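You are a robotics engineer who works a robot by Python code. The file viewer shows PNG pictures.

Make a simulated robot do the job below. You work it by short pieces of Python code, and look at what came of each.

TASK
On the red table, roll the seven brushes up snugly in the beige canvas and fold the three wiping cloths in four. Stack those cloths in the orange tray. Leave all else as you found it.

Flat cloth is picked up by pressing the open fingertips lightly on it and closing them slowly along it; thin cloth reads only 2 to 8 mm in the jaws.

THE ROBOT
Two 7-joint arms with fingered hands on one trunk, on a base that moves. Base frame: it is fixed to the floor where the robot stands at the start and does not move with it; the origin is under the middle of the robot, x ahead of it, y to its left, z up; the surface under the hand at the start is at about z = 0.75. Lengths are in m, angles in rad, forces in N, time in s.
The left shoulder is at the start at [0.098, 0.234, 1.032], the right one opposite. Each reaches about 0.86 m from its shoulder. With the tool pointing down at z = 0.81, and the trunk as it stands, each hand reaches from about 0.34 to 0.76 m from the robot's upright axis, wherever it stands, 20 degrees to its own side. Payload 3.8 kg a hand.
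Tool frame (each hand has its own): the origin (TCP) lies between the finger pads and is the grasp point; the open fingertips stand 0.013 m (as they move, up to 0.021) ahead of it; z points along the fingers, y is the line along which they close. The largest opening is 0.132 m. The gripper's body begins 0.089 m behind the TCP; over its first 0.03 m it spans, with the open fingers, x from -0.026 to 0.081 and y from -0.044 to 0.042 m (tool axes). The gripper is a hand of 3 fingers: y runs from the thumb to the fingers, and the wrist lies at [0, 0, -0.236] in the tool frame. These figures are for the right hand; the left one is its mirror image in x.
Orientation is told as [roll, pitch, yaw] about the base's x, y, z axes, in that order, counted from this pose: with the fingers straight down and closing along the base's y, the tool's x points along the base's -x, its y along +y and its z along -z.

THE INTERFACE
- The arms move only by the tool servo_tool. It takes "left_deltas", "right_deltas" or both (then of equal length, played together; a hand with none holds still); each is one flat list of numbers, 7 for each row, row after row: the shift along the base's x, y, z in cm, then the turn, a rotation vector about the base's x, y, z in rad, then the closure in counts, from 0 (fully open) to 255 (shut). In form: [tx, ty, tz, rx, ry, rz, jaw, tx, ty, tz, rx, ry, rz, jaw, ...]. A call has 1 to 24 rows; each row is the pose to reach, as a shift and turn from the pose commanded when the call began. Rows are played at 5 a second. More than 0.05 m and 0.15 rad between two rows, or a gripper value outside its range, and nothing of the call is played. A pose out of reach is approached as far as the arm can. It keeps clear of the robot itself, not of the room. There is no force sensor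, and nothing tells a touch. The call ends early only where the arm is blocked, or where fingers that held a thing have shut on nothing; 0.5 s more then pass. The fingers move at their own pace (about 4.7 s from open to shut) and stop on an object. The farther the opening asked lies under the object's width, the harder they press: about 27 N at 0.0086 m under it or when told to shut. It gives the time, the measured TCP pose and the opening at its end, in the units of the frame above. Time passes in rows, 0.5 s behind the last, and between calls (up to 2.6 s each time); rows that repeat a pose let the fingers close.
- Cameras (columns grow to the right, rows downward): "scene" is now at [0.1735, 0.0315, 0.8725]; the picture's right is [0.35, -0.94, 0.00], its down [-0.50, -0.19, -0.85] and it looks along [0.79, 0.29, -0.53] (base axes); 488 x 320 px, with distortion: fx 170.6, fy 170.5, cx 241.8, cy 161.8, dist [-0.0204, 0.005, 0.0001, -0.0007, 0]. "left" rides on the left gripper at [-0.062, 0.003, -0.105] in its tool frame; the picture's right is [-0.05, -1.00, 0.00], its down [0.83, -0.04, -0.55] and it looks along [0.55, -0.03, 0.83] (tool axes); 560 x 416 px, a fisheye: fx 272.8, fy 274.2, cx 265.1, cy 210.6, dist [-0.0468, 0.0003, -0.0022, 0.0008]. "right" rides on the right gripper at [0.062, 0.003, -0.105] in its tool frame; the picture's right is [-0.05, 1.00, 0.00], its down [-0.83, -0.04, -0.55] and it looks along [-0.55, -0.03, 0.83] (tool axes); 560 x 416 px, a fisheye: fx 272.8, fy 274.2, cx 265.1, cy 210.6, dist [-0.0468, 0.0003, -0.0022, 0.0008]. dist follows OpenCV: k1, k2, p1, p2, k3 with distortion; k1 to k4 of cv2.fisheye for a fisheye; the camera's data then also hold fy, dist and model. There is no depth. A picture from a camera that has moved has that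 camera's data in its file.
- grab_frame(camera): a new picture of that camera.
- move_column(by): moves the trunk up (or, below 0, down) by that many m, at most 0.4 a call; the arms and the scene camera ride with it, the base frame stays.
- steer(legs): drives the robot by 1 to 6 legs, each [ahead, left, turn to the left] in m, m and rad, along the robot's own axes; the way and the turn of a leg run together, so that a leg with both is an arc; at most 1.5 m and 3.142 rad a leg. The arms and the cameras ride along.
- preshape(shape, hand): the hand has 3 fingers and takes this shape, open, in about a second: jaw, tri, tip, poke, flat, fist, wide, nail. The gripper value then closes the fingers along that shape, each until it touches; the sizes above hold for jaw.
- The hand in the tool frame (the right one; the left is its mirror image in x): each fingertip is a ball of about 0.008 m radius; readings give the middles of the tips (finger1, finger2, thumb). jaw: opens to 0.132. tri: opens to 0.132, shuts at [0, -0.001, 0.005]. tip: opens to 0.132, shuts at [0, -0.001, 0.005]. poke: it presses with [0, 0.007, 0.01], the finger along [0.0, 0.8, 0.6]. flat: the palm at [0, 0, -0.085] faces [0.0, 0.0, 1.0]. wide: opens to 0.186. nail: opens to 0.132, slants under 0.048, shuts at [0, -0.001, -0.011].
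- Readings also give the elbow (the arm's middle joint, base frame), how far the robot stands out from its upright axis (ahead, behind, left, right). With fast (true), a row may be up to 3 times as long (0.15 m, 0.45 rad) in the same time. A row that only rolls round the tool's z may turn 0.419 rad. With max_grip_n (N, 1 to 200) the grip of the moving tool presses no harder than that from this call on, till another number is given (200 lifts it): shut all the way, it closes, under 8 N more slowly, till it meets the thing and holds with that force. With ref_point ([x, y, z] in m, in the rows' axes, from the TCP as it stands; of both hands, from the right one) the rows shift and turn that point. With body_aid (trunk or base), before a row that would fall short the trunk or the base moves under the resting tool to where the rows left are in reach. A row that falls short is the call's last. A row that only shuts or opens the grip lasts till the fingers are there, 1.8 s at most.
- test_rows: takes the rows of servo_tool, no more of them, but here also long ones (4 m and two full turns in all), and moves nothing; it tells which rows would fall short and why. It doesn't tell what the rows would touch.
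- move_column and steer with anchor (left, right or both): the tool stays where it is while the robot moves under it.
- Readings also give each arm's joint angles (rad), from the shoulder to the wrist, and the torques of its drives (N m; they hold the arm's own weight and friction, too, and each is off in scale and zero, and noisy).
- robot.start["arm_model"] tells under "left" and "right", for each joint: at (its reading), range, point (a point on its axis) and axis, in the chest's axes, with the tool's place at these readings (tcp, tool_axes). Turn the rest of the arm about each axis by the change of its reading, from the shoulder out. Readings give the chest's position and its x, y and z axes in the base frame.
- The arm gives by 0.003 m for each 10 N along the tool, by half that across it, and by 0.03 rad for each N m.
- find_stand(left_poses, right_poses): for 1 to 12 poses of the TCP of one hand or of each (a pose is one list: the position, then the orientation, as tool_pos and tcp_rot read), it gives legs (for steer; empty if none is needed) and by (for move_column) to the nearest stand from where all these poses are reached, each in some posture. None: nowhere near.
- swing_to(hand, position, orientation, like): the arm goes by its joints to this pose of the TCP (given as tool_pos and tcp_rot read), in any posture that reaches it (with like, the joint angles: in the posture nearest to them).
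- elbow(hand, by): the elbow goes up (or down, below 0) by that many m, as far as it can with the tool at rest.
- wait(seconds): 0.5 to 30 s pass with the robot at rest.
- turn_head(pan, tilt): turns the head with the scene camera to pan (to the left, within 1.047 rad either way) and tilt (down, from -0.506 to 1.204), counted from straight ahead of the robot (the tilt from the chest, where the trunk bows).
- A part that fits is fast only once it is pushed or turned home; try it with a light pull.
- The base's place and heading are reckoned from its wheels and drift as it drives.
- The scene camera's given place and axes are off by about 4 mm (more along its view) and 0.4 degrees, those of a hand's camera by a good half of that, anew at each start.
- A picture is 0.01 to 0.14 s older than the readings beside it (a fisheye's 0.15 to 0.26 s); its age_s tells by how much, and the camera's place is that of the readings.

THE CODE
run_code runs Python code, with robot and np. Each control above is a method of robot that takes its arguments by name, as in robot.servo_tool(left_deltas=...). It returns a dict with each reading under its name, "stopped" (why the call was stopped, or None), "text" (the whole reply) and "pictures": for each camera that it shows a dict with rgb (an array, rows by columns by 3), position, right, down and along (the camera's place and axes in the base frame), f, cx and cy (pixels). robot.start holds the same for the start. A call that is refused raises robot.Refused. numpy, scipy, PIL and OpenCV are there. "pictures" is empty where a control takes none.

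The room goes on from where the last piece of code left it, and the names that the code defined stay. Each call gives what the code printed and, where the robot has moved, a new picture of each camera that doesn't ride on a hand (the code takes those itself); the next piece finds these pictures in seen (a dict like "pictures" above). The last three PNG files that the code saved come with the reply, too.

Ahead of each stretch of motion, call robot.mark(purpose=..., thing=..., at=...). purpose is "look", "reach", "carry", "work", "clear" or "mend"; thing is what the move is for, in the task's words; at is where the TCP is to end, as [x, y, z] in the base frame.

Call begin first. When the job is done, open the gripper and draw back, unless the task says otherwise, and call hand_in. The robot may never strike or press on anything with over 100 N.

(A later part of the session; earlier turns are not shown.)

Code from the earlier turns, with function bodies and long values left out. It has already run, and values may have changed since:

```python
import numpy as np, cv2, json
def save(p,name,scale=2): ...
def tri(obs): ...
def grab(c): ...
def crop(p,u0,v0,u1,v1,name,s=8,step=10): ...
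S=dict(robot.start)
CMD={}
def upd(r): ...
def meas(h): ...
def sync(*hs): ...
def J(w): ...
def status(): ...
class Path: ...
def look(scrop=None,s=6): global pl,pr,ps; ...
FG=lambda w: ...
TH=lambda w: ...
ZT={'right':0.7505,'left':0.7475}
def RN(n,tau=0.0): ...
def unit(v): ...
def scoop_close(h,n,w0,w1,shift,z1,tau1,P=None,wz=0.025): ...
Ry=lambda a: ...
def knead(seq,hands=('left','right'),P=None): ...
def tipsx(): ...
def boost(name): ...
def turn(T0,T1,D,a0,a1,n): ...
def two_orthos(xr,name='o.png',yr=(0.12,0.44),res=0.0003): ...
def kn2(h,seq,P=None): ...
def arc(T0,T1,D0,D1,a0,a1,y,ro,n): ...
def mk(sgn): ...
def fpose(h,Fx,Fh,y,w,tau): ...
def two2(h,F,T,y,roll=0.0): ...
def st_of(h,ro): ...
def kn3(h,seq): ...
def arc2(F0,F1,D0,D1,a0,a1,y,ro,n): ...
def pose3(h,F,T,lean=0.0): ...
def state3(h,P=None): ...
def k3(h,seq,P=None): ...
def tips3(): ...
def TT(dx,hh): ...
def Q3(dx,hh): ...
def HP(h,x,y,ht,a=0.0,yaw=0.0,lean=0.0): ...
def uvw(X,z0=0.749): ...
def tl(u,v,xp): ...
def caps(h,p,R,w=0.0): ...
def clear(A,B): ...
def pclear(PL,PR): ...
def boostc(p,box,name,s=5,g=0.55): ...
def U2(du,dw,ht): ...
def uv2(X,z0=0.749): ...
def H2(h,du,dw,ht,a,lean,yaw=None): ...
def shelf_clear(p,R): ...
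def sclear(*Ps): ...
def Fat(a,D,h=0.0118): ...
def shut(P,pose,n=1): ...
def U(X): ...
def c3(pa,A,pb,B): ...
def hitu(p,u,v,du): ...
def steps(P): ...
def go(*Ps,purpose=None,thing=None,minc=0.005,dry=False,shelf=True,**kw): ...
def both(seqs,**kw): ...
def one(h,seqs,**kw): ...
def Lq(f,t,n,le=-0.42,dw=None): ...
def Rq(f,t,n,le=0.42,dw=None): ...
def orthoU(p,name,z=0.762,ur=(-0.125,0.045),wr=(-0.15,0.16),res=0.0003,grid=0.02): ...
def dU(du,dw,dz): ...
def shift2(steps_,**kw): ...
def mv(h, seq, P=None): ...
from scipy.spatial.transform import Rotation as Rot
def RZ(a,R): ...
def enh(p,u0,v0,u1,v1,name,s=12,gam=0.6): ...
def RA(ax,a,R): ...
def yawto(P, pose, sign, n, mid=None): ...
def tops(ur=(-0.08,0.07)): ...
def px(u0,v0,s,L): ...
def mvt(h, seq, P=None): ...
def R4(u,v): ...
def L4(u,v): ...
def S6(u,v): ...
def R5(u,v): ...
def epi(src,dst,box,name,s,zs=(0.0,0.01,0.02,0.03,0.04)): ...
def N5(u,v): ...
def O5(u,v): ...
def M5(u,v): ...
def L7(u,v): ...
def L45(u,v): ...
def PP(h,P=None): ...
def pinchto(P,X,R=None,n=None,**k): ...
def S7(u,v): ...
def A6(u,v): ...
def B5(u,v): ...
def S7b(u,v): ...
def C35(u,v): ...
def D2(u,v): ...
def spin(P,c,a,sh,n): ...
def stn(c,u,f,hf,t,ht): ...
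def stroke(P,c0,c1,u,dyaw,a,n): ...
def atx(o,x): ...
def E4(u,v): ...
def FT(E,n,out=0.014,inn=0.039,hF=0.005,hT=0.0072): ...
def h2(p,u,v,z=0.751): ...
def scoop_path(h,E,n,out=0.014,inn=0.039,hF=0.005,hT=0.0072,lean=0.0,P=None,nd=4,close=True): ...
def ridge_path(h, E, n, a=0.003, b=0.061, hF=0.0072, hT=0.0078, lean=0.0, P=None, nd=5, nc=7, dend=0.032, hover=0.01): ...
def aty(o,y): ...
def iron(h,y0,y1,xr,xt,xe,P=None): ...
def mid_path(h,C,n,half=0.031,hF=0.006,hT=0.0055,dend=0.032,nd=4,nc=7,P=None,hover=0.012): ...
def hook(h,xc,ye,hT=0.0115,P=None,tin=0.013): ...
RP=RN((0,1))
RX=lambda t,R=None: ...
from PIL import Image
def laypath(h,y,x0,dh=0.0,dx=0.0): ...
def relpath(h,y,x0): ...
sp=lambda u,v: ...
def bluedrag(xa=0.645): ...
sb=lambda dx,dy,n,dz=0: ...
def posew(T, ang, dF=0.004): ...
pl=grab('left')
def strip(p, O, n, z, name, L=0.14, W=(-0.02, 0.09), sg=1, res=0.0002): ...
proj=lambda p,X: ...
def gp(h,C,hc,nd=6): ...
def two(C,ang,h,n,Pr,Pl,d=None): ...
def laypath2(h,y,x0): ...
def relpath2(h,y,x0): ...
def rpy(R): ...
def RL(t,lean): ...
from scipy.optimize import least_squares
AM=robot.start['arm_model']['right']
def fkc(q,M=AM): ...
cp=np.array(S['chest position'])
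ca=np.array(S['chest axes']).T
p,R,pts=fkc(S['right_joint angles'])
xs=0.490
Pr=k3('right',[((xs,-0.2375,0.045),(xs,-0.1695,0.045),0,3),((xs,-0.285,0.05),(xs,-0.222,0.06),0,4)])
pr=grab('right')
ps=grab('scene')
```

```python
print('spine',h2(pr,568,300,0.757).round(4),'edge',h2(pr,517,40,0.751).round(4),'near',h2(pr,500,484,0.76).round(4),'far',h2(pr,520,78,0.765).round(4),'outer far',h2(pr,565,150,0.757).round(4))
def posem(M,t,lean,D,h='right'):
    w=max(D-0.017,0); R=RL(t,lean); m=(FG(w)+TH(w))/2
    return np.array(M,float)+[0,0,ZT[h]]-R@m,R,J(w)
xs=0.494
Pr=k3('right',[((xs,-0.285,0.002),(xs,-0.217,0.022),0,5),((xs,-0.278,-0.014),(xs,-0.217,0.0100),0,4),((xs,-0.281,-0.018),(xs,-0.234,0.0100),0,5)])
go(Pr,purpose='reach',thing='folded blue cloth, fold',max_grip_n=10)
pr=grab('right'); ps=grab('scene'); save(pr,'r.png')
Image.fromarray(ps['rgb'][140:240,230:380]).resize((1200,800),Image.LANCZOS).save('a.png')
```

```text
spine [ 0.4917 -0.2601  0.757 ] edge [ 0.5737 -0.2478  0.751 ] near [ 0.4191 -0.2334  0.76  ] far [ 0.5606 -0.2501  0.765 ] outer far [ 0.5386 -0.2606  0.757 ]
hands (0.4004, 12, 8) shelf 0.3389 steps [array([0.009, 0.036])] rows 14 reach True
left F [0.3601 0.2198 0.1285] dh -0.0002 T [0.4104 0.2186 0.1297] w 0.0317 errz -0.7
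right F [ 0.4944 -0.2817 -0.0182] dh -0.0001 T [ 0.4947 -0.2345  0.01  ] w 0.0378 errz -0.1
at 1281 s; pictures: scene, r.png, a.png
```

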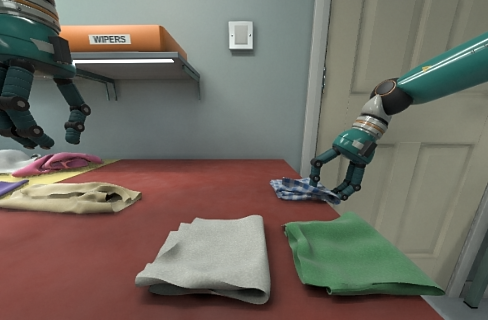

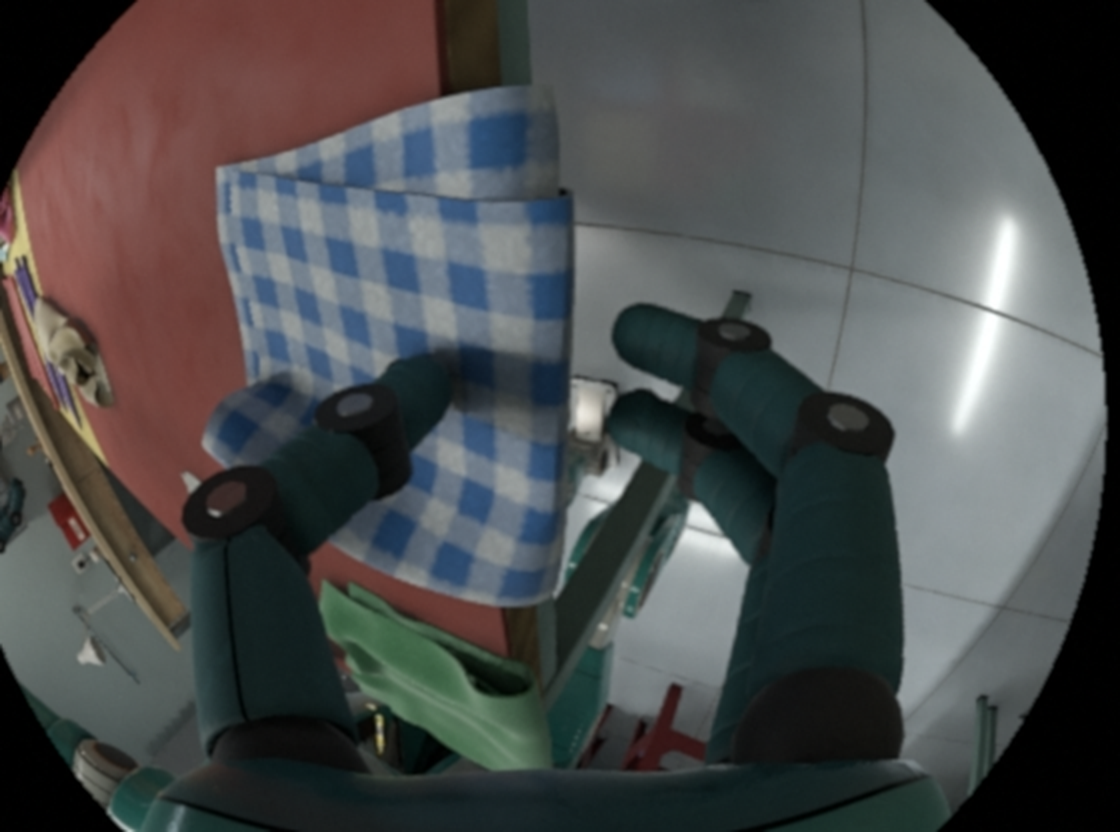

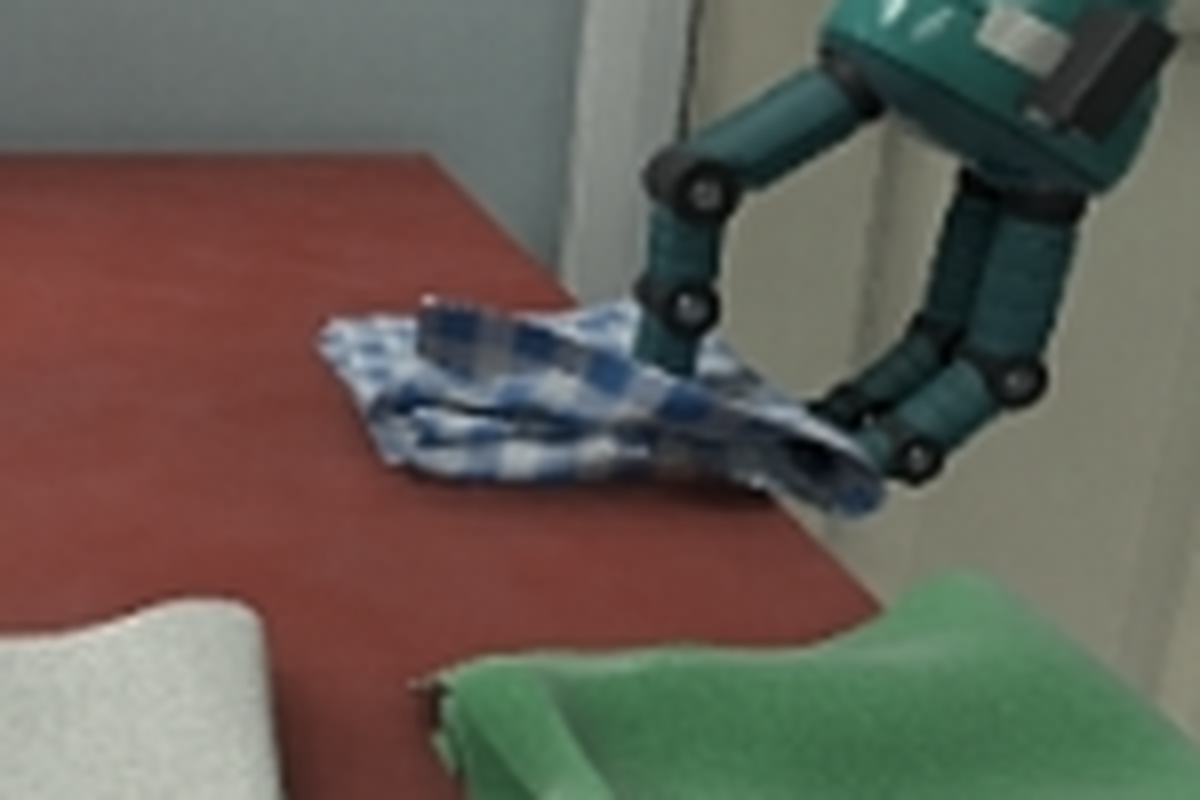

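```python
LN=0.5; xp=0.492
Pr=Path('right')
Pr.to(*posem((xp,-0.2560,-0.003),-0.89,0.2,0.060),n=4)
Pr.to(*posem((xp,-0.2497,-0.001),-1.17,LN,0.050),n=4)
Pr.to(*posem((xp,-0.2520,0.010),-1.15,LN,0.036),n=4)
Pr.hold(3,255)
go(Pr,purpose='reach',thing='folded blue cloth, fold',max_grip_n=10)
print(PP('right'))
Pr=pinchto(Path('right'),(xp,-0.246,0.035),RL(-0.9,LN),n=4)
go(Pr,purpose='carry',thing='folded blue cloth')
pr=grab('right'); ps=grab('scene'); save(pr,'r.png')
Image.fromarray(ps['rgb'][140:240,230:380]).resize((1200,800),Image.LANCZOS).save('a.png')
```

```text
hands (0.4441, 12, 8) shelf 0.4224 steps [array([0.003, 0.107])] rows 15 reach True
left F [0.3602 0.2194 0.1286] dh -0.0001 T [0.4105 0.2183 0.1298] w 0.0317 errz -0.6
right F [ 0.4934 -0.2538  0.0007] dh 0.0067 T [ 0.4929 -0.2494  0.0171] w 0.0 errz -0.6
[ 0.49188014 -0.25220026  0.01008962]
hands (0.4402, 12, 7) shelf 0.4453 steps [array([0.007, 0.063])] rows 4 reach True
left F [0.3602 0.2196 0.1285] dh -0.0001 T [0.4105 0.2185 0.1297] w 0.0317 errz -0.7
right F [ 0.4937 -0.2506  0.0267] dh 0.0068 T [ 0.4927 -0.2412  0.0412] w 0.0 errz -0.3
at 1287 s; pictures: scene, r.png, a.png
```

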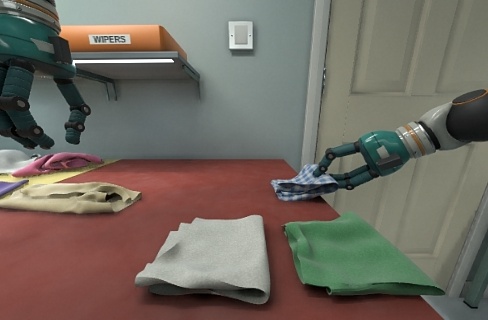

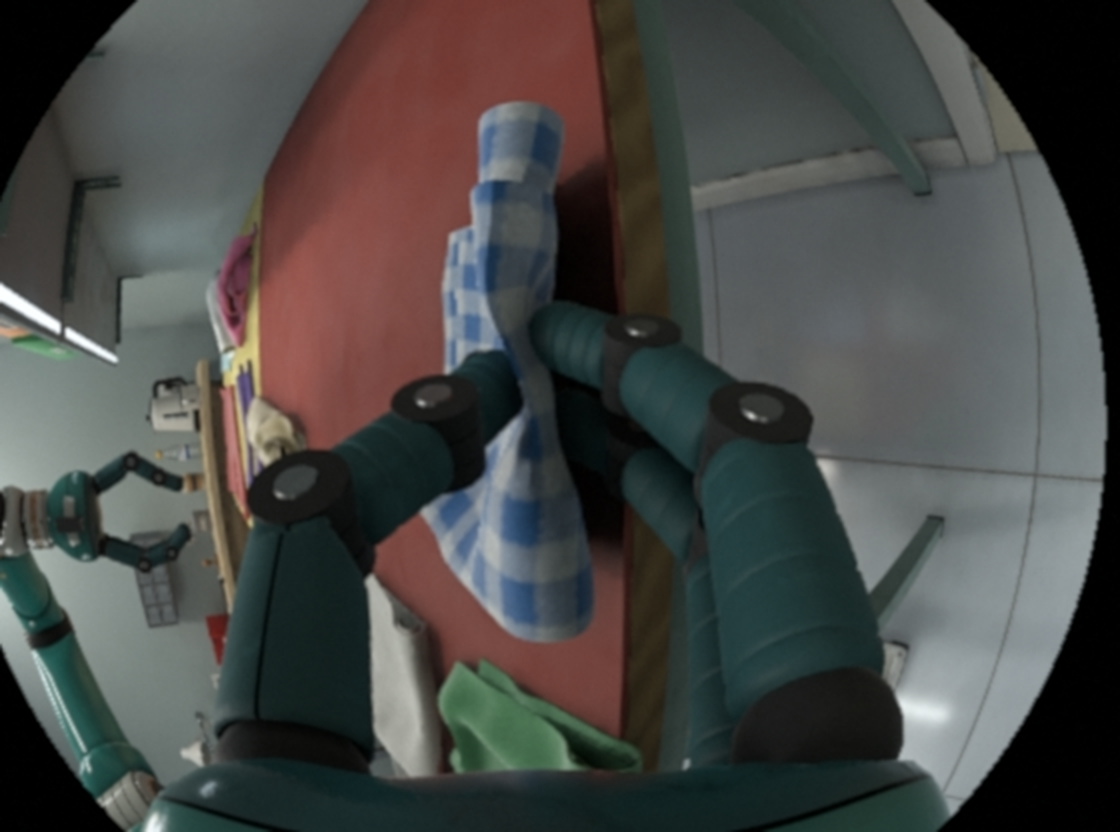

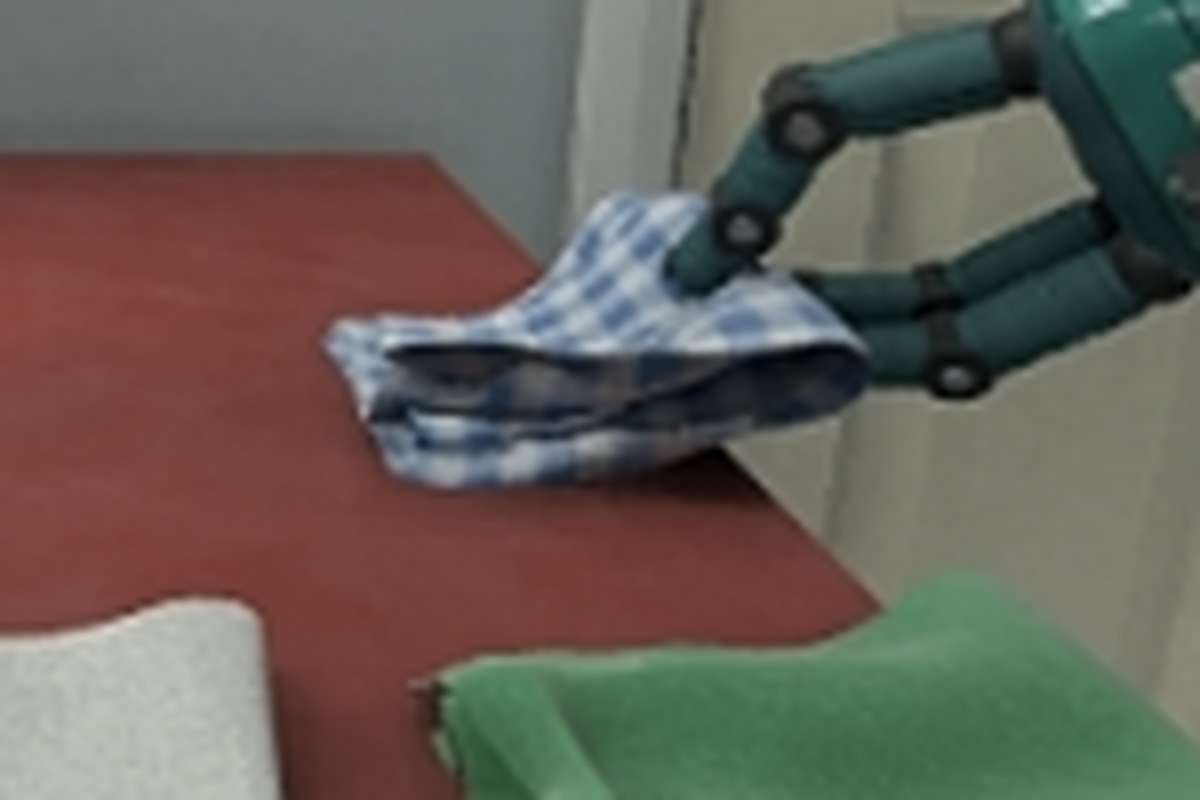

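```python
Pr=Path('right')
pinchto(Pr,(xp,-0.222,0.08),RL(-0.68,LN),n=5)
pinchto(Pr,(xp,-0.187,0.125),RL(-0.42,LN),n=5)
pinchto(Pr,(xp-0.005,-0.13,0.17),RL(-0.2,LN),n=6)
go(Pr,purpose='carry',thing='folded blue cloth')
robot.mark(purpose='carry',thing='folded blue cloth',at=[0.487,-0.13,1.07])
r=robot.move_column(by=0.145); upd(r); jr=CMD['right'][2]; jl=CMD['left'][2]; sync(); CMD['right'][2]=jr; CMD['left'][2]=jl
status(); print(S['chest axes'],S['trunk travel left (down, up)'],S['stands out'],CMD['right'][2])
look()
```

```text
hands (0.2662, 12, 8) shelf 0.2429 steps [array([0.012, 0.052])] rows 16 reach True
left F [0.3602 0.2198 0.1285] dh -0.0001 T [0.4105 0.2186 0.1297] w 0.0317 errz -0.7
right F [ 0.4894 -0.1381  0.1666] dh 0.0106 T [ 0.4884 -0.1216  0.1717] w 0.0 errz 0.2
left pos [0.3869 0.22   1.0245] err [0. 0. 0.] z [-0.02  0.   -1.  ] y [-1.    0.01  0.02] w 0.0317 q [ 1.54  1.33 -1.22  1.81 -1.38  1.6   0.82] elb [0.169, 0.4189, 1.251]
right pos [ 0.4868 -0.1315  1.0661] err [0. 0. 0.] z [ 0.48  0.18 -0.86] y [-0.   -0.98 -0.2 ] w 0.0 q [ 1.59  0.88 -1.09  1.8  -1.89  1.39 -0.24] elb [0.2581, -0.4449, 1.2239]
t 1294.7 base [-0.0583, -0.0661, -0.004] chest [-0.0724, -0.0656, 1.1818] stopped None
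[[0.9913, -0.0018, -0.1319], [0.0018, 1.0, 0.0], [0.1319, -0.0002, 0.9913]] [-0.48, 0.002] [0.57, 0.28, 0.56, 0.44] 255.0
at 1295 s; pictures: scene, r.png, l.png
```

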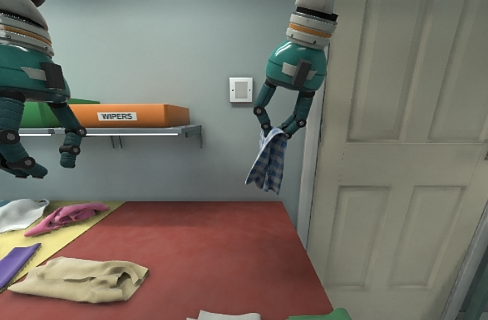

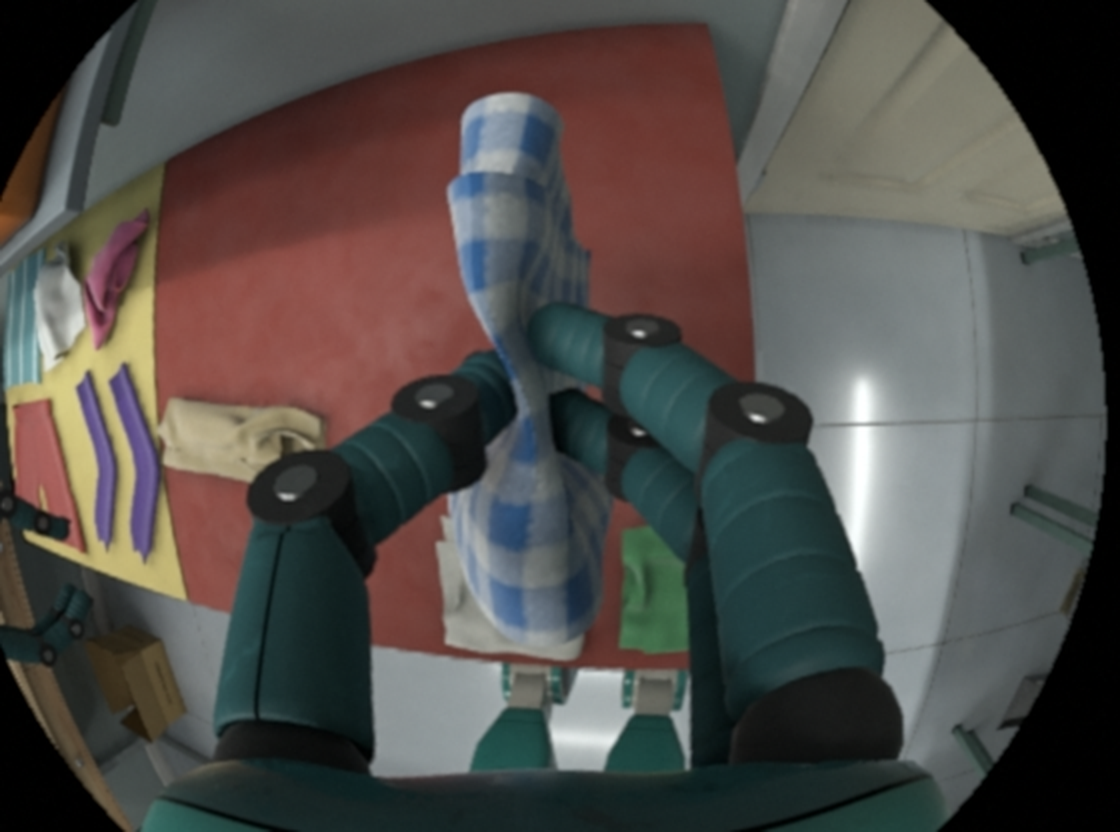

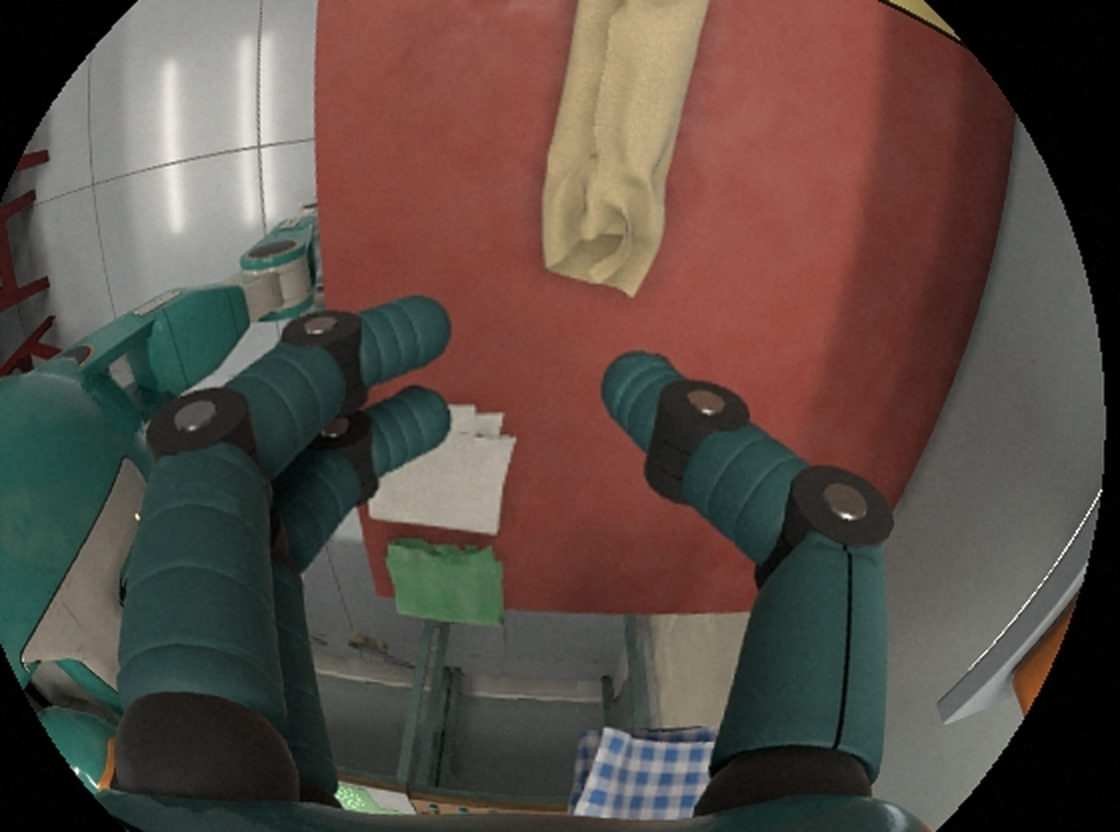

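```python
print('left knee',tri([(pr,534/2,690/2),(pl,282/2,275/2)]))
for n,uv in dict(box_a=(185,712),box_b=(152,740),box_top=(162,643),box_c=(90,650)).items(): print(n,[h2(pr,*uv,z=z).round(2).tolist() for z in (0,0.2,0.35)])
print('bench',[h2(pr,110,785,z=z).round(2).tolist() for z in (0.7,0.85)],[h2(pr,20,590,z=z).round(2).tolist() for z in (0.7,0.85)])
print('legs R',h2(pl,405,790,0).round(2),h2(pl,640,725,0.3).round(2))
print([ (k,np.round(ps[k],3)) for k in ('position','along')])
import os; print(sorted(os.listdir('.'))[:80])
Image.fromarray(ps['rgb']).resize((1464,960),Image.LANCZOS).save('a.png')
```

```text
left knee (array([-0.0133266 ,  0.03647412,  0.41815045]), [0.01965374738808897, 0.019653747388088966])
box_a [[-0.84, 1.71, 0.0], [-0.61, 1.39, 0.2], [-0.45, 1.16, 0.35]]
box_b [[-1.21, 2.19, 0.0], [-0.92, 1.8, 0.2], [-0.71, 1.5, 0.35]]
box_top [[-0.48, 1.7, 0.0], [-0.32, 1.39, 0.2], [-0.2, 1.15, 0.35]]
box_c [[-0.77, 2.57, 0.0], [-0.56, 2.11, 0.2], [-0.4, 1.76, 0.35]]
bench [[-0.62, 1.32, 0.7], [-0.28, 0.86, 0.85]] [[0.02, 1.42, 0.7], [0.16, 0.93, 0.85]]
legs R [-0.38 -3.75  0.  ] [ 0.85 -1.58  0.3 ]
[('position', array([ 0.144, -0.066,  1.091])), ('along', array([ 0.969, -0.002, -0.247]))]
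['.link', '.mark', '.new', '.shown', 'a.png', 'b.png', 'c.png', 'c1.png', 'c2.png', 'c3.png', 'e1.png', 'e2.png', 'e3.png', 'hl.png', 'l.png', 'left.png', 'now.json', 'o.png', 'o1.png', 'o2.png', 'o3.png', 'o_left.png', 'o_right.png', 'o_scene.png', 'ol.png', 'or.png', 'pics', 'printed.txt', 'r.png', 'right.png', 's.png', 'scene.png']
at 1295 s; pictures: a.png
```

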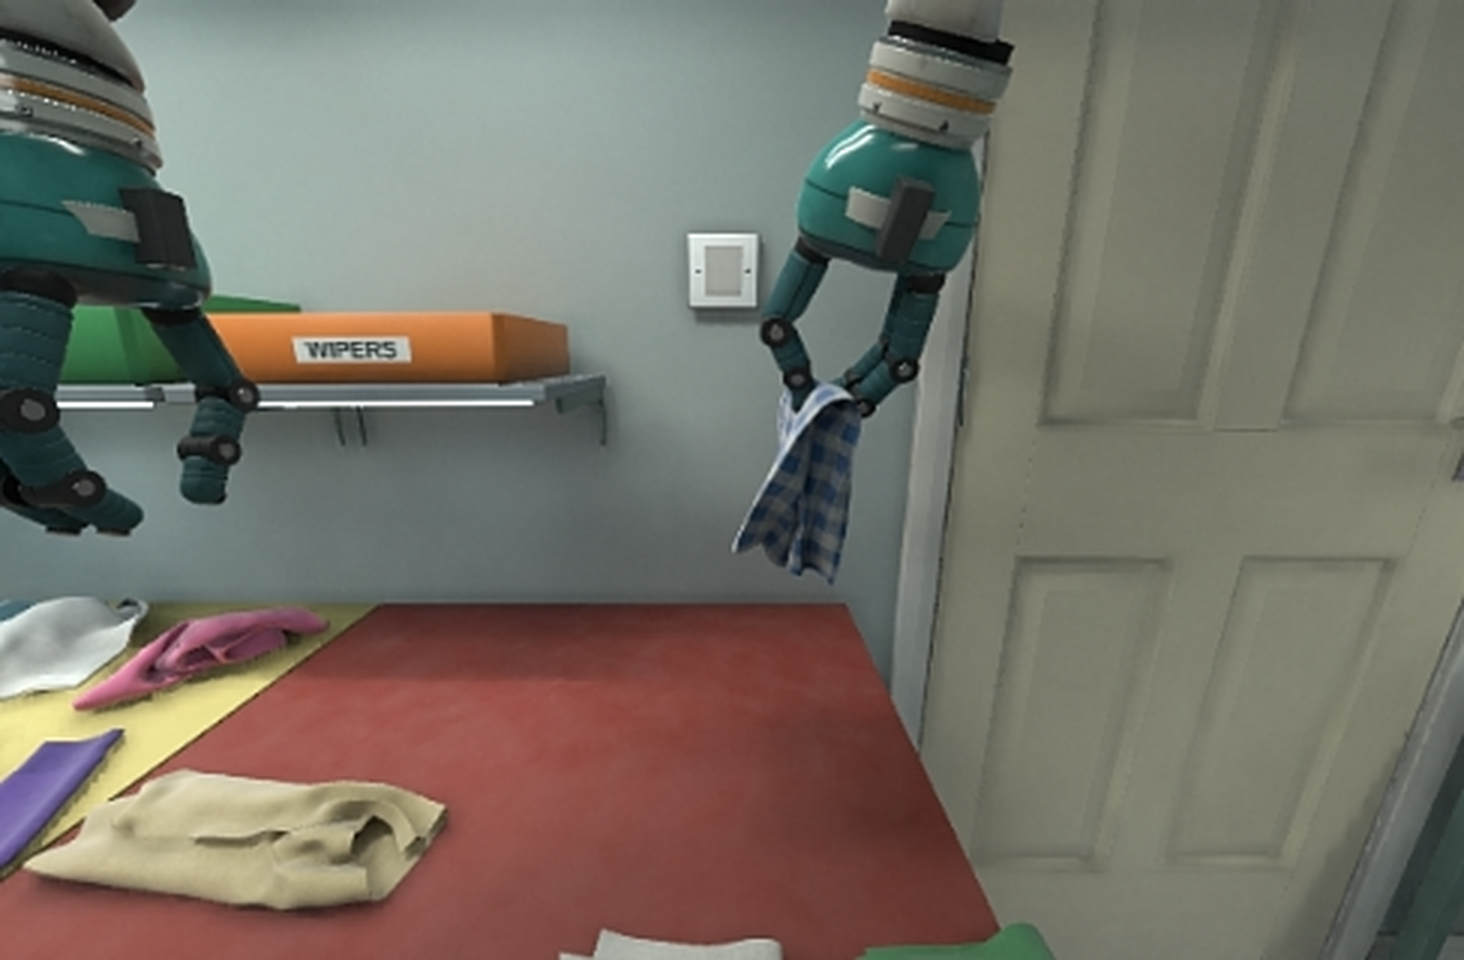

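```python
for n,uv in dict(pelvis=(135,420),plate=(143,480),plate2=(130,570),plate3=(112,650),thigh=(248,315),knee=(310,290),foot=(318,210)).items(): print(n,[aty((pl,uv[0]/2,uv[1]/2),y).round(3).tolist() for y in (-0.066,0.04)])
robot.mark(purpose='look',thing='room above the orange tray',at=[0.487,-0.13,1.07])
r=robot.turn_head(pan=0.15,tilt=-0.2); upd(r)
ps=grab('scene'); Image.fromarray(ps['rgb']).resize((1464,960),Image.LANCZOS).save('a.png')
```

```text
pelvis [[-0.152, -0.066, 0.654], [0.011, 0.04, 0.799]]
plate [[-0.051, -0.066, 0.769], [0.082, 0.04, 0.879]]
plate2 [[0.014, -0.066, 0.895], [0.127, 0.04, 0.967]]
plate3 [[0.044, -0.066, 0.985], [0.148, 0.04, 1.029]]
thigh [[-0.134, -0.066, 0.309], [0.024, 0.04, 0.559]]
knee [[-0.053, -0.066, 0.189], [0.08, 0.04, 0.476]]
foot [[-0.367, -0.066, -0.616], [-0.138, 0.04, -0.084]]
at 1296 s; pictures: scene, a.png
```

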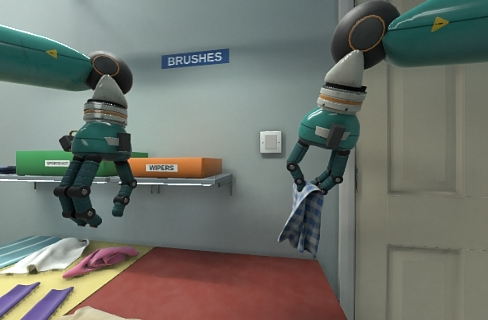

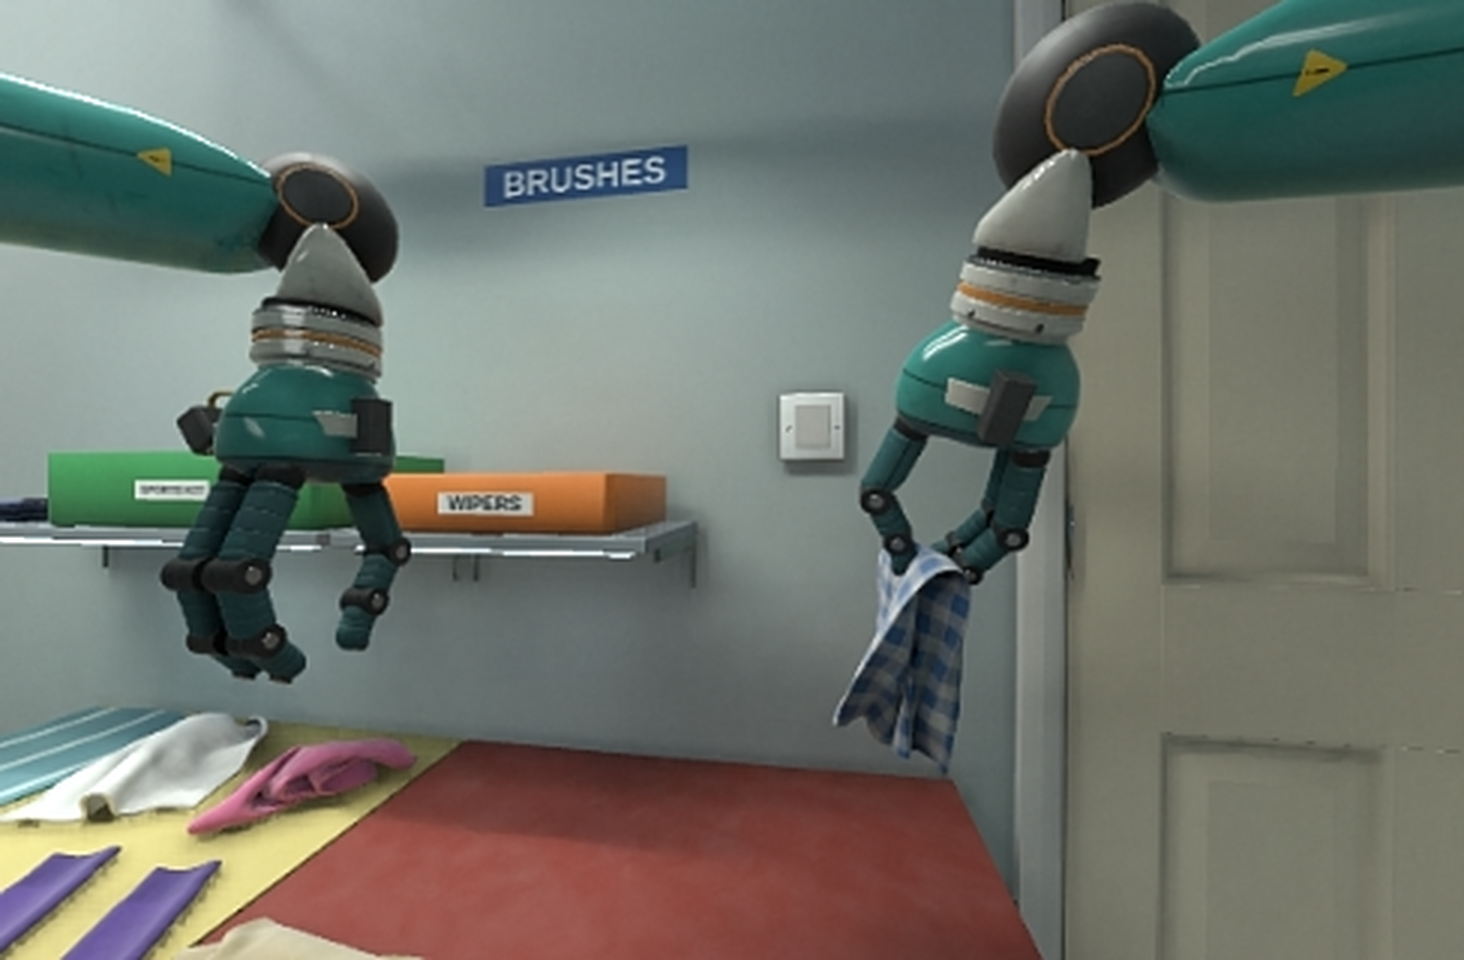

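```python
lo=np.array([r_[0] for r_ in AM['range']])+0.06; hi=np.array([r_[1] for r_ in AM['range']])-0.06; lo[3]=0.45
q0=np.array(S['right_joint angles'])
def ik(p,R,b,qs=None,cz=1.182,cx=-0.014,pit=0.132):
    Rb=Rot.from_euler('z',b[2]).as_matrix(); Rc=Rb@Rot.from_euler('y',pit).as_matrix(); c=np.array([b[0],b[1],0])+Rb@[cx,0,cz]
    pc=Rc.T@(np.array(p)-c); Rt=Rc.T@R; qs=q0 if qs is None else qs
    def f(q):
        a,Rr,_=fkc(q); return np.r_[a-pc,0.2*Rot.from_matrix(Rr@Rt.T).as_rotvec(),0.002*(q-qs)]
    s=least_squares(f,np.clip(qs,lo+1e-3,hi-1e-3),bounds=(lo,hi),max_nfev=40)
    return float(np.linalg.norm(s.fun[:6])),s.x,[c+Rc@x for x in fkc(s.x)[2]]
TP={'entry':((0.705,0.28,1.275),RL(-0.2,LN)),'lay0':((0.705,0.335,1.195),RL(-0.2,LN)),'lay1':((0.705,0.225,1.09),RL(-0.5,LN)),
    'pick':((0.305,-0.252,0.76),RL(-1.0,LN)),'slide':((0.30,-0.21,0.76),RP),'dip':((0.305,-0.262,0.745),RL(-0.9,0.3))}
for b in [(0.02,0.15,0.0),(0.02,0.3,0.0),(0.02,0.4,0.0),(0.02,0.15,0.4),(0.02,0.22,0.4),(0.02,0.3,0.4),(0.02,0.12,0.6),(0.02,0.18,0.6),(0.02,0.25,0.6),(0.02,0.12,0.8),(0.02,0.18,0.8)]:
    print(b,{k:round(ik(*v,b)[0],3) for k,v in TP.items()})
```

```text
(0.02, 0.15, 0.0) {'entry': 0.047, 'lay0': 0.048, 'lay1': 0.0, 'pick': 0.0, 'slide': 0.0, 'dip': 0.0}
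(0.02, 0.3, 0.0) {'entry': 0.01, 'lay0': 0.002, 'lay1': 0.0, 'pick': 0.0, 'slide': 0.0, 'dip': 0.0}
(0.02, 0.4, 0.0) {'entry': 0.0, 'lay0': 0.0, 'lay1': 0.0, 'pick': 0.04, 'slide': 0.0, 'dip': 0.051}
(0.02, 0.15, 0.4) {'entry': 0.0, 'lay0': 0.0, 'lay1': 0.0, 'pick': 0.0, 'slide': 0.0, 'dip': 0.0}
(0.02, 0.22, 0.4) {'entry': 0.0, 'lay0': 0.0, 'lay1': 0.0, 'pick': 0.0, 'slide': 0.0, 'dip': 0.0}
(0.02, 0.3, 0.4) {'entry': 0.0, 'lay0': 0.0, 'lay1': 0.0, 'pick': 0.0, 'slide': 0.0, 'dip': 0.0}
(0.02, 0.12, 0.6) {'entry': 0.0, 'lay0': 0.0, 'lay1': 0.0, 'pick': 0.0, 'slide': 0.005, 'dip': 0.0}
(0.02, 0.18, 0.6) {'entry': 0.0, 'lay0': 0.0, 'lay1': 0.0, 'pick': 0.0, 'slide': 0.005, 'dip': 0.0}
(0.02, 0.25, 0.6) {'entry': 0.0, 'lay0': 0.0, 'lay1': 0.0, 'pick': 0.0, 'slide': 0.006, 'dip': 0.0}
(0.02, 0.12, 0.8) {'entry': 0.0, 'lay0': 0.0, 'lay1': 0.0, 'pick': 0.0, 'slide': 0.032, 'dip': 0.0}
(0.02, 0.18, 0.8) {'entry': 0.0, 'lay0': 0.0, 'lay1': 0.0, 'pick': 0.0, 'slide': 0.036, 'dip': 0.0}
at 1296 s; pictures: none, as the robot has not moved
```

```python
bt=np.array([0.0,0.21,0.42]); print({k:round(ik(*v,bt)[0],3) for k,v in TP.items()})
b0=np.array(S['robot x, y, heading']); th=bt[2]-b0[2]
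Rz=lambda a: Rot.from_euler('z',a).as_matrix()
d=(Rz(-b0[2])@np.r_[bt[:2]-b0[:2],0])[:2]
V=np.array([[np.sin(th),-(1-np.cos(th))],[1-np.cos(th),np.sin(th)]])/th; leg=[*np.linalg.solve(V,d),th]; print(leg)
pw=np.r_[b0[:2],0]+Rz(-th)@(np.array([0.53,0.26,1.29])-np.r_[bt[:2],0]); print(pw)
Pr=Path('right'); pinchto(Pr,(pw[0],pw[1],pw[2]-ZT['right']),Rz(-th)@RL(-0.2,LN),n=14)
if go(Pr,purpose='carry',thing='folded blue cloth'):
    robot.mark(purpose='carry',thing='folded blue cloth',at=[0.53,0.26,1.29])
    r=robot.steer(legs=[[float(v) for v in leg]]); upd(r); sync(); print(r['stopped'],CMD['right'][2])
    r=robot.turn_head(pan=-0.42,tilt=0.0); upd(r)
status(); look()
```

```text
{'entry': 0.0, 'lay0': 0.0, 'lay1': 0.0, 'pick': 0.0, 'slide': 0.0, 'dip': 0.0}
[np.float64(0.11501645009534135), np.float64(0.26003255181298196), np.float64(0.424)]
[ 0.44523929 -0.23857452  1.29      ]
hands (0.2719, 12, 7) shelf 0.2782 steps [array([0.018, 0.03 ])] rows 14 reach True
left F [0.3605 0.2202 0.273 ] dh -0.0001 T [0.4107 0.2187 0.2744] w 0.0317 errz 1.7
right F [ 0.4414 -0.2458  0.5394] dh 0.0101 T [ 0.4477 -0.2317  0.5437] w 0.0 errz 2.7
None 255.0
left pos [0.2946 0.6404 1.0269] err [-0.2  0.2  0. ] z [-0.02 -0.01 -1.  ] y [-0.92 -0.4   0.02] w 0.0317 q [ 1.54  1.33 -1.22  1.81 -1.38  1.6   0.82] elb [0.0161, 0.736, 1.253]
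right pos [0.5299 0.2431 1.2968] err [-0.2  0.3  0.2] z [ 0.49  0.17 -0.86] y [-0.01 -0.98 -0.2 ] w 0.0 q [ 2.06  1.09 -1.08  1.65 -1.55  1.79 -0.08] elb [0.3979, -0.062, 1.362]
t 1304.5 base [0.0017, 0.2003, 0.414] chest [-0.0115, 0.1942, 1.1825] stopped None
at 1305 s; pictures: scene, r.png, l.png
```

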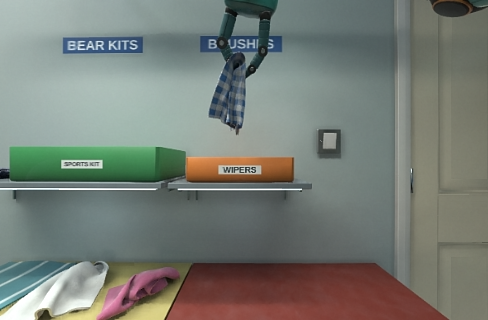

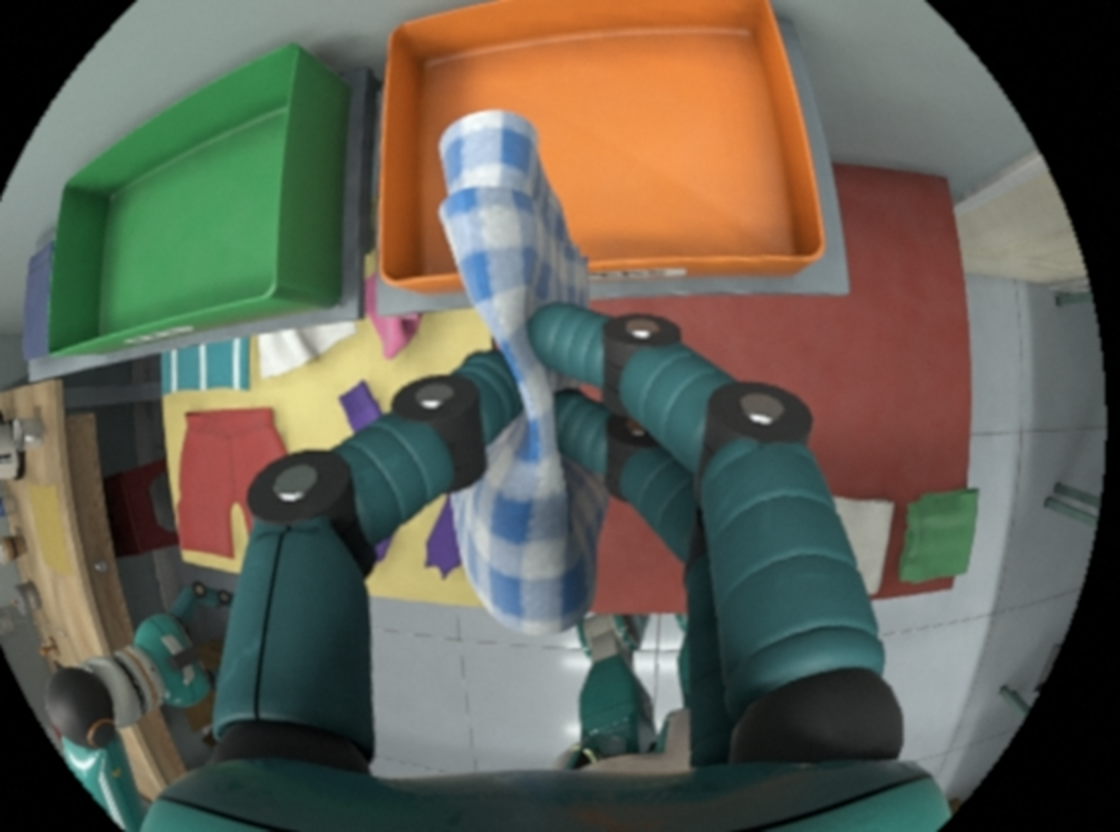

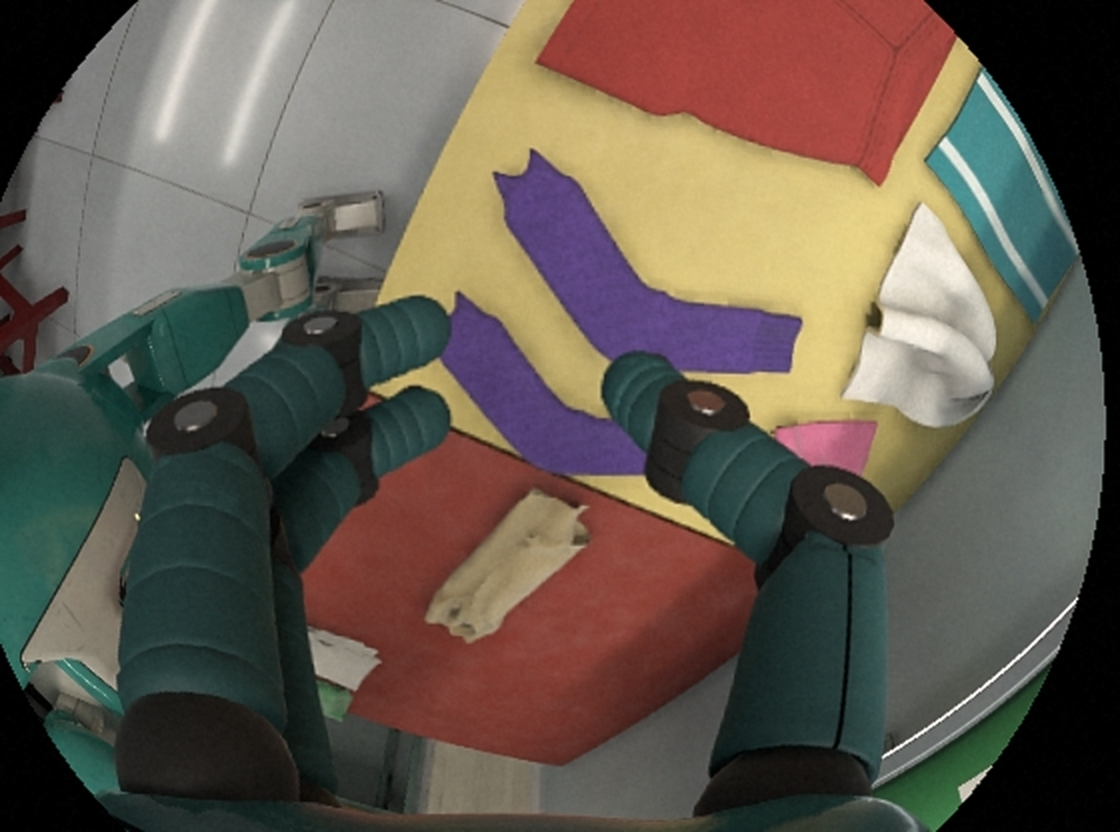

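```python
crop(ps,175,140,320,200,'a.png',s=9); crop(ps,195,45,285,145,'b.png',s=9)
print('FR rim',tri([(ps,293,156.5),(pr,411,129.5)])); print('FL rim',tri([(ps,186,156.5),(pr,191.5,142)]))
print('shelf corner',tri([(ps,312,183),(pr,424,146.5)]))
for z in (1.125,1.133):
    print(z,{n:h2(pr,*uv,z=z)[:2].round(3).tolist() for n,uv in dict(fl=(383,265),fr=(822,245),bl=(390,38),br=(770,2),f=(700,258),b=(470,6)).items()})
for z in (1.062,1.068):
    print(z,{n:h2(pr,*uv,z=z)[:2].round(3).tolist() for n,uv in dict(bl=(425,66),br=(752,32),r=(795,240),l=(422,240),b=(590,33)).items()})
print(PP('right')+[0,0,ZT['right']])
```

```text
FR rim (array([0.59262287, 0.11719716, 1.12846745]), [0.0029119138028579515, 0.0029119138028579515])
FL rim (array([0.59496098, 0.3697634 , 1.12698009]), [0.0017207347953179448, 0.0017207347953180757])
shelf corner (array([0.58209644, 0.07759793, 1.06708695]), [0.0018425687558492013, 0.0018425687558491998])
1.125 {'fl': [0.608, 0.369], 'fr': [0.601, 0.112], 'bl': [0.782, 0.368], 'br': [0.776, 0.107], 'f': [0.594, 0.184], 'b': [0.794, 0.308]}
1.133 {'fl': [0.606, 0.364], 'fr': [0.599, 0.115], 'bl': [0.776, 0.364], 'br': [0.769, 0.11], 'f': [0.592, 0.185], 'b': [0.786, 0.306]}
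1.062 {'bl': [0.792, 0.367], 'br': [0.792, 0.108], 'r': [0.618, 0.11], 'l': [0.638, 0.37], 'b': [0.796, 0.234]}
1.068 {'bl': [0.788, 0.365], 'br': [0.788, 0.11], 'r': [0.617, 0.111], 'l': [0.636, 0.367], 'b': [0.791, 0.234]}
[0.53228882 0.24404973 1.29283872]
at 1305 s; pictures: a.png, b.png
```

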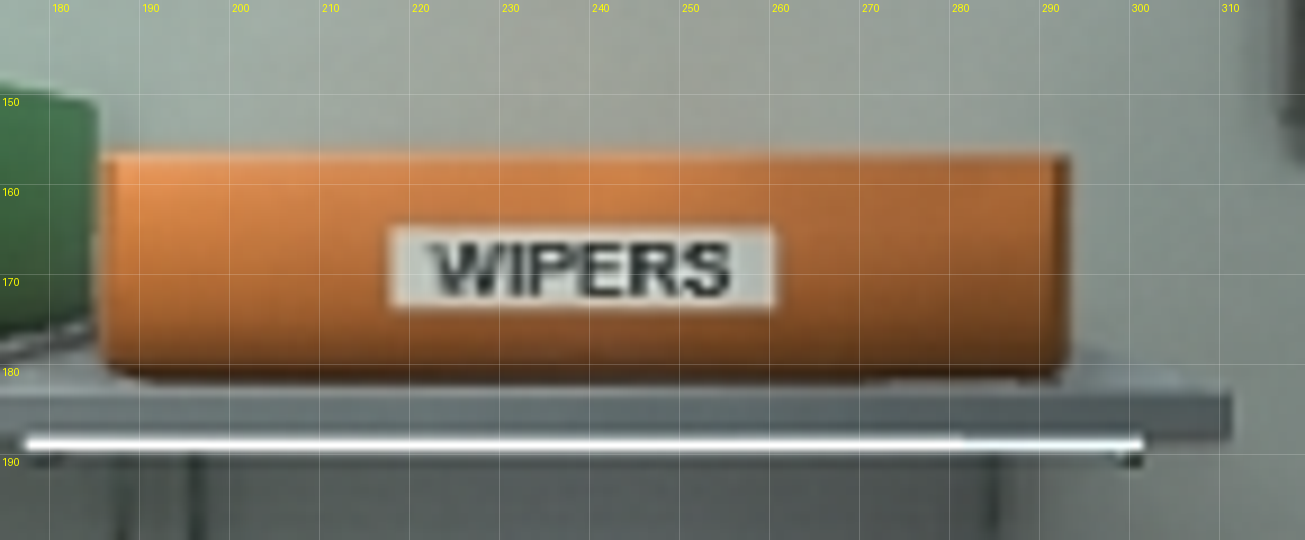

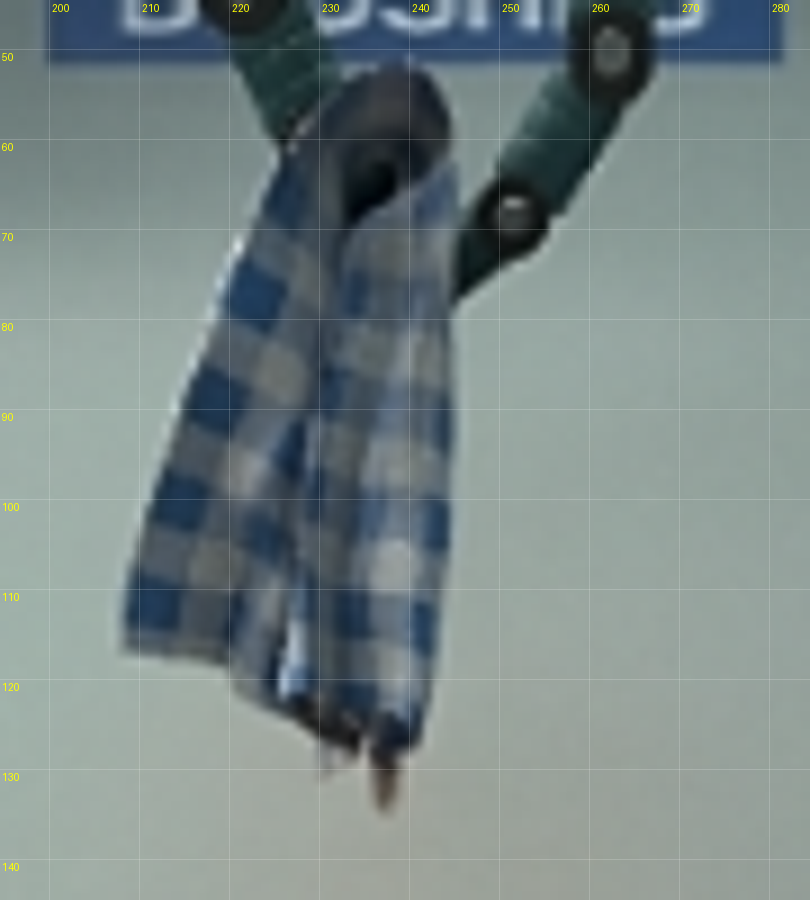

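```python
for n,uv,x in (('flare',(208,117),0.475),('nearlow',(241,127),0.47),('farlow',(237,134),0.59),('spine near',(239,52),0.47)): print(n,atx((ps,*uv),x).round(3))
ZTR=1.069; tr=lambda x,y,hh:(x,y,ZTR+hh-ZT['right'])
xt=0.694
Pr=Path('right')
pinchto(Pr,tr(0.62,0.265,0.215),RL(-0.2,LN),n=6)
pinchto(Pr,tr(xt-0.006,0.288,0.195),RL(-0.2,LN),n=6)
pinchto(Pr,tr(xt,0.298,0.165),RL(-0.2,LN),n=4)
pinchto(Pr,tr(xt,0.303,0.128),RL(-0.25,LN),n=5)
go(Pr,purpose='carry',thing='folded blue cloth')
pr=grab('right'); ps=grab('scene'); save(pr,'r.png'); crop(ps,160,70,320,200,'a.png',s=7)
```

```text
flare [0.475 0.297 1.189]
nearlow [0.47  0.243 1.172]
farlow [0.59  0.252 1.18 ]
spine near [0.47  0.246 1.294]
hands (0.389, 10, 8) shelf 0.1397 steps [array([0.015, 0.01 ])] rows 21 reach True
left F [0.2719 0.6308 0.2736] dh -0.0001 T [0.3184 0.6496 0.2752] w 0.0317 errz 0.0
right F [0.6952 0.296  0.4432] dh 0.0101 T [0.6952 0.3112 0.4482] w 0.0 errz -0.2
at 1310 s; pictures: scene, r.png, a.png
```

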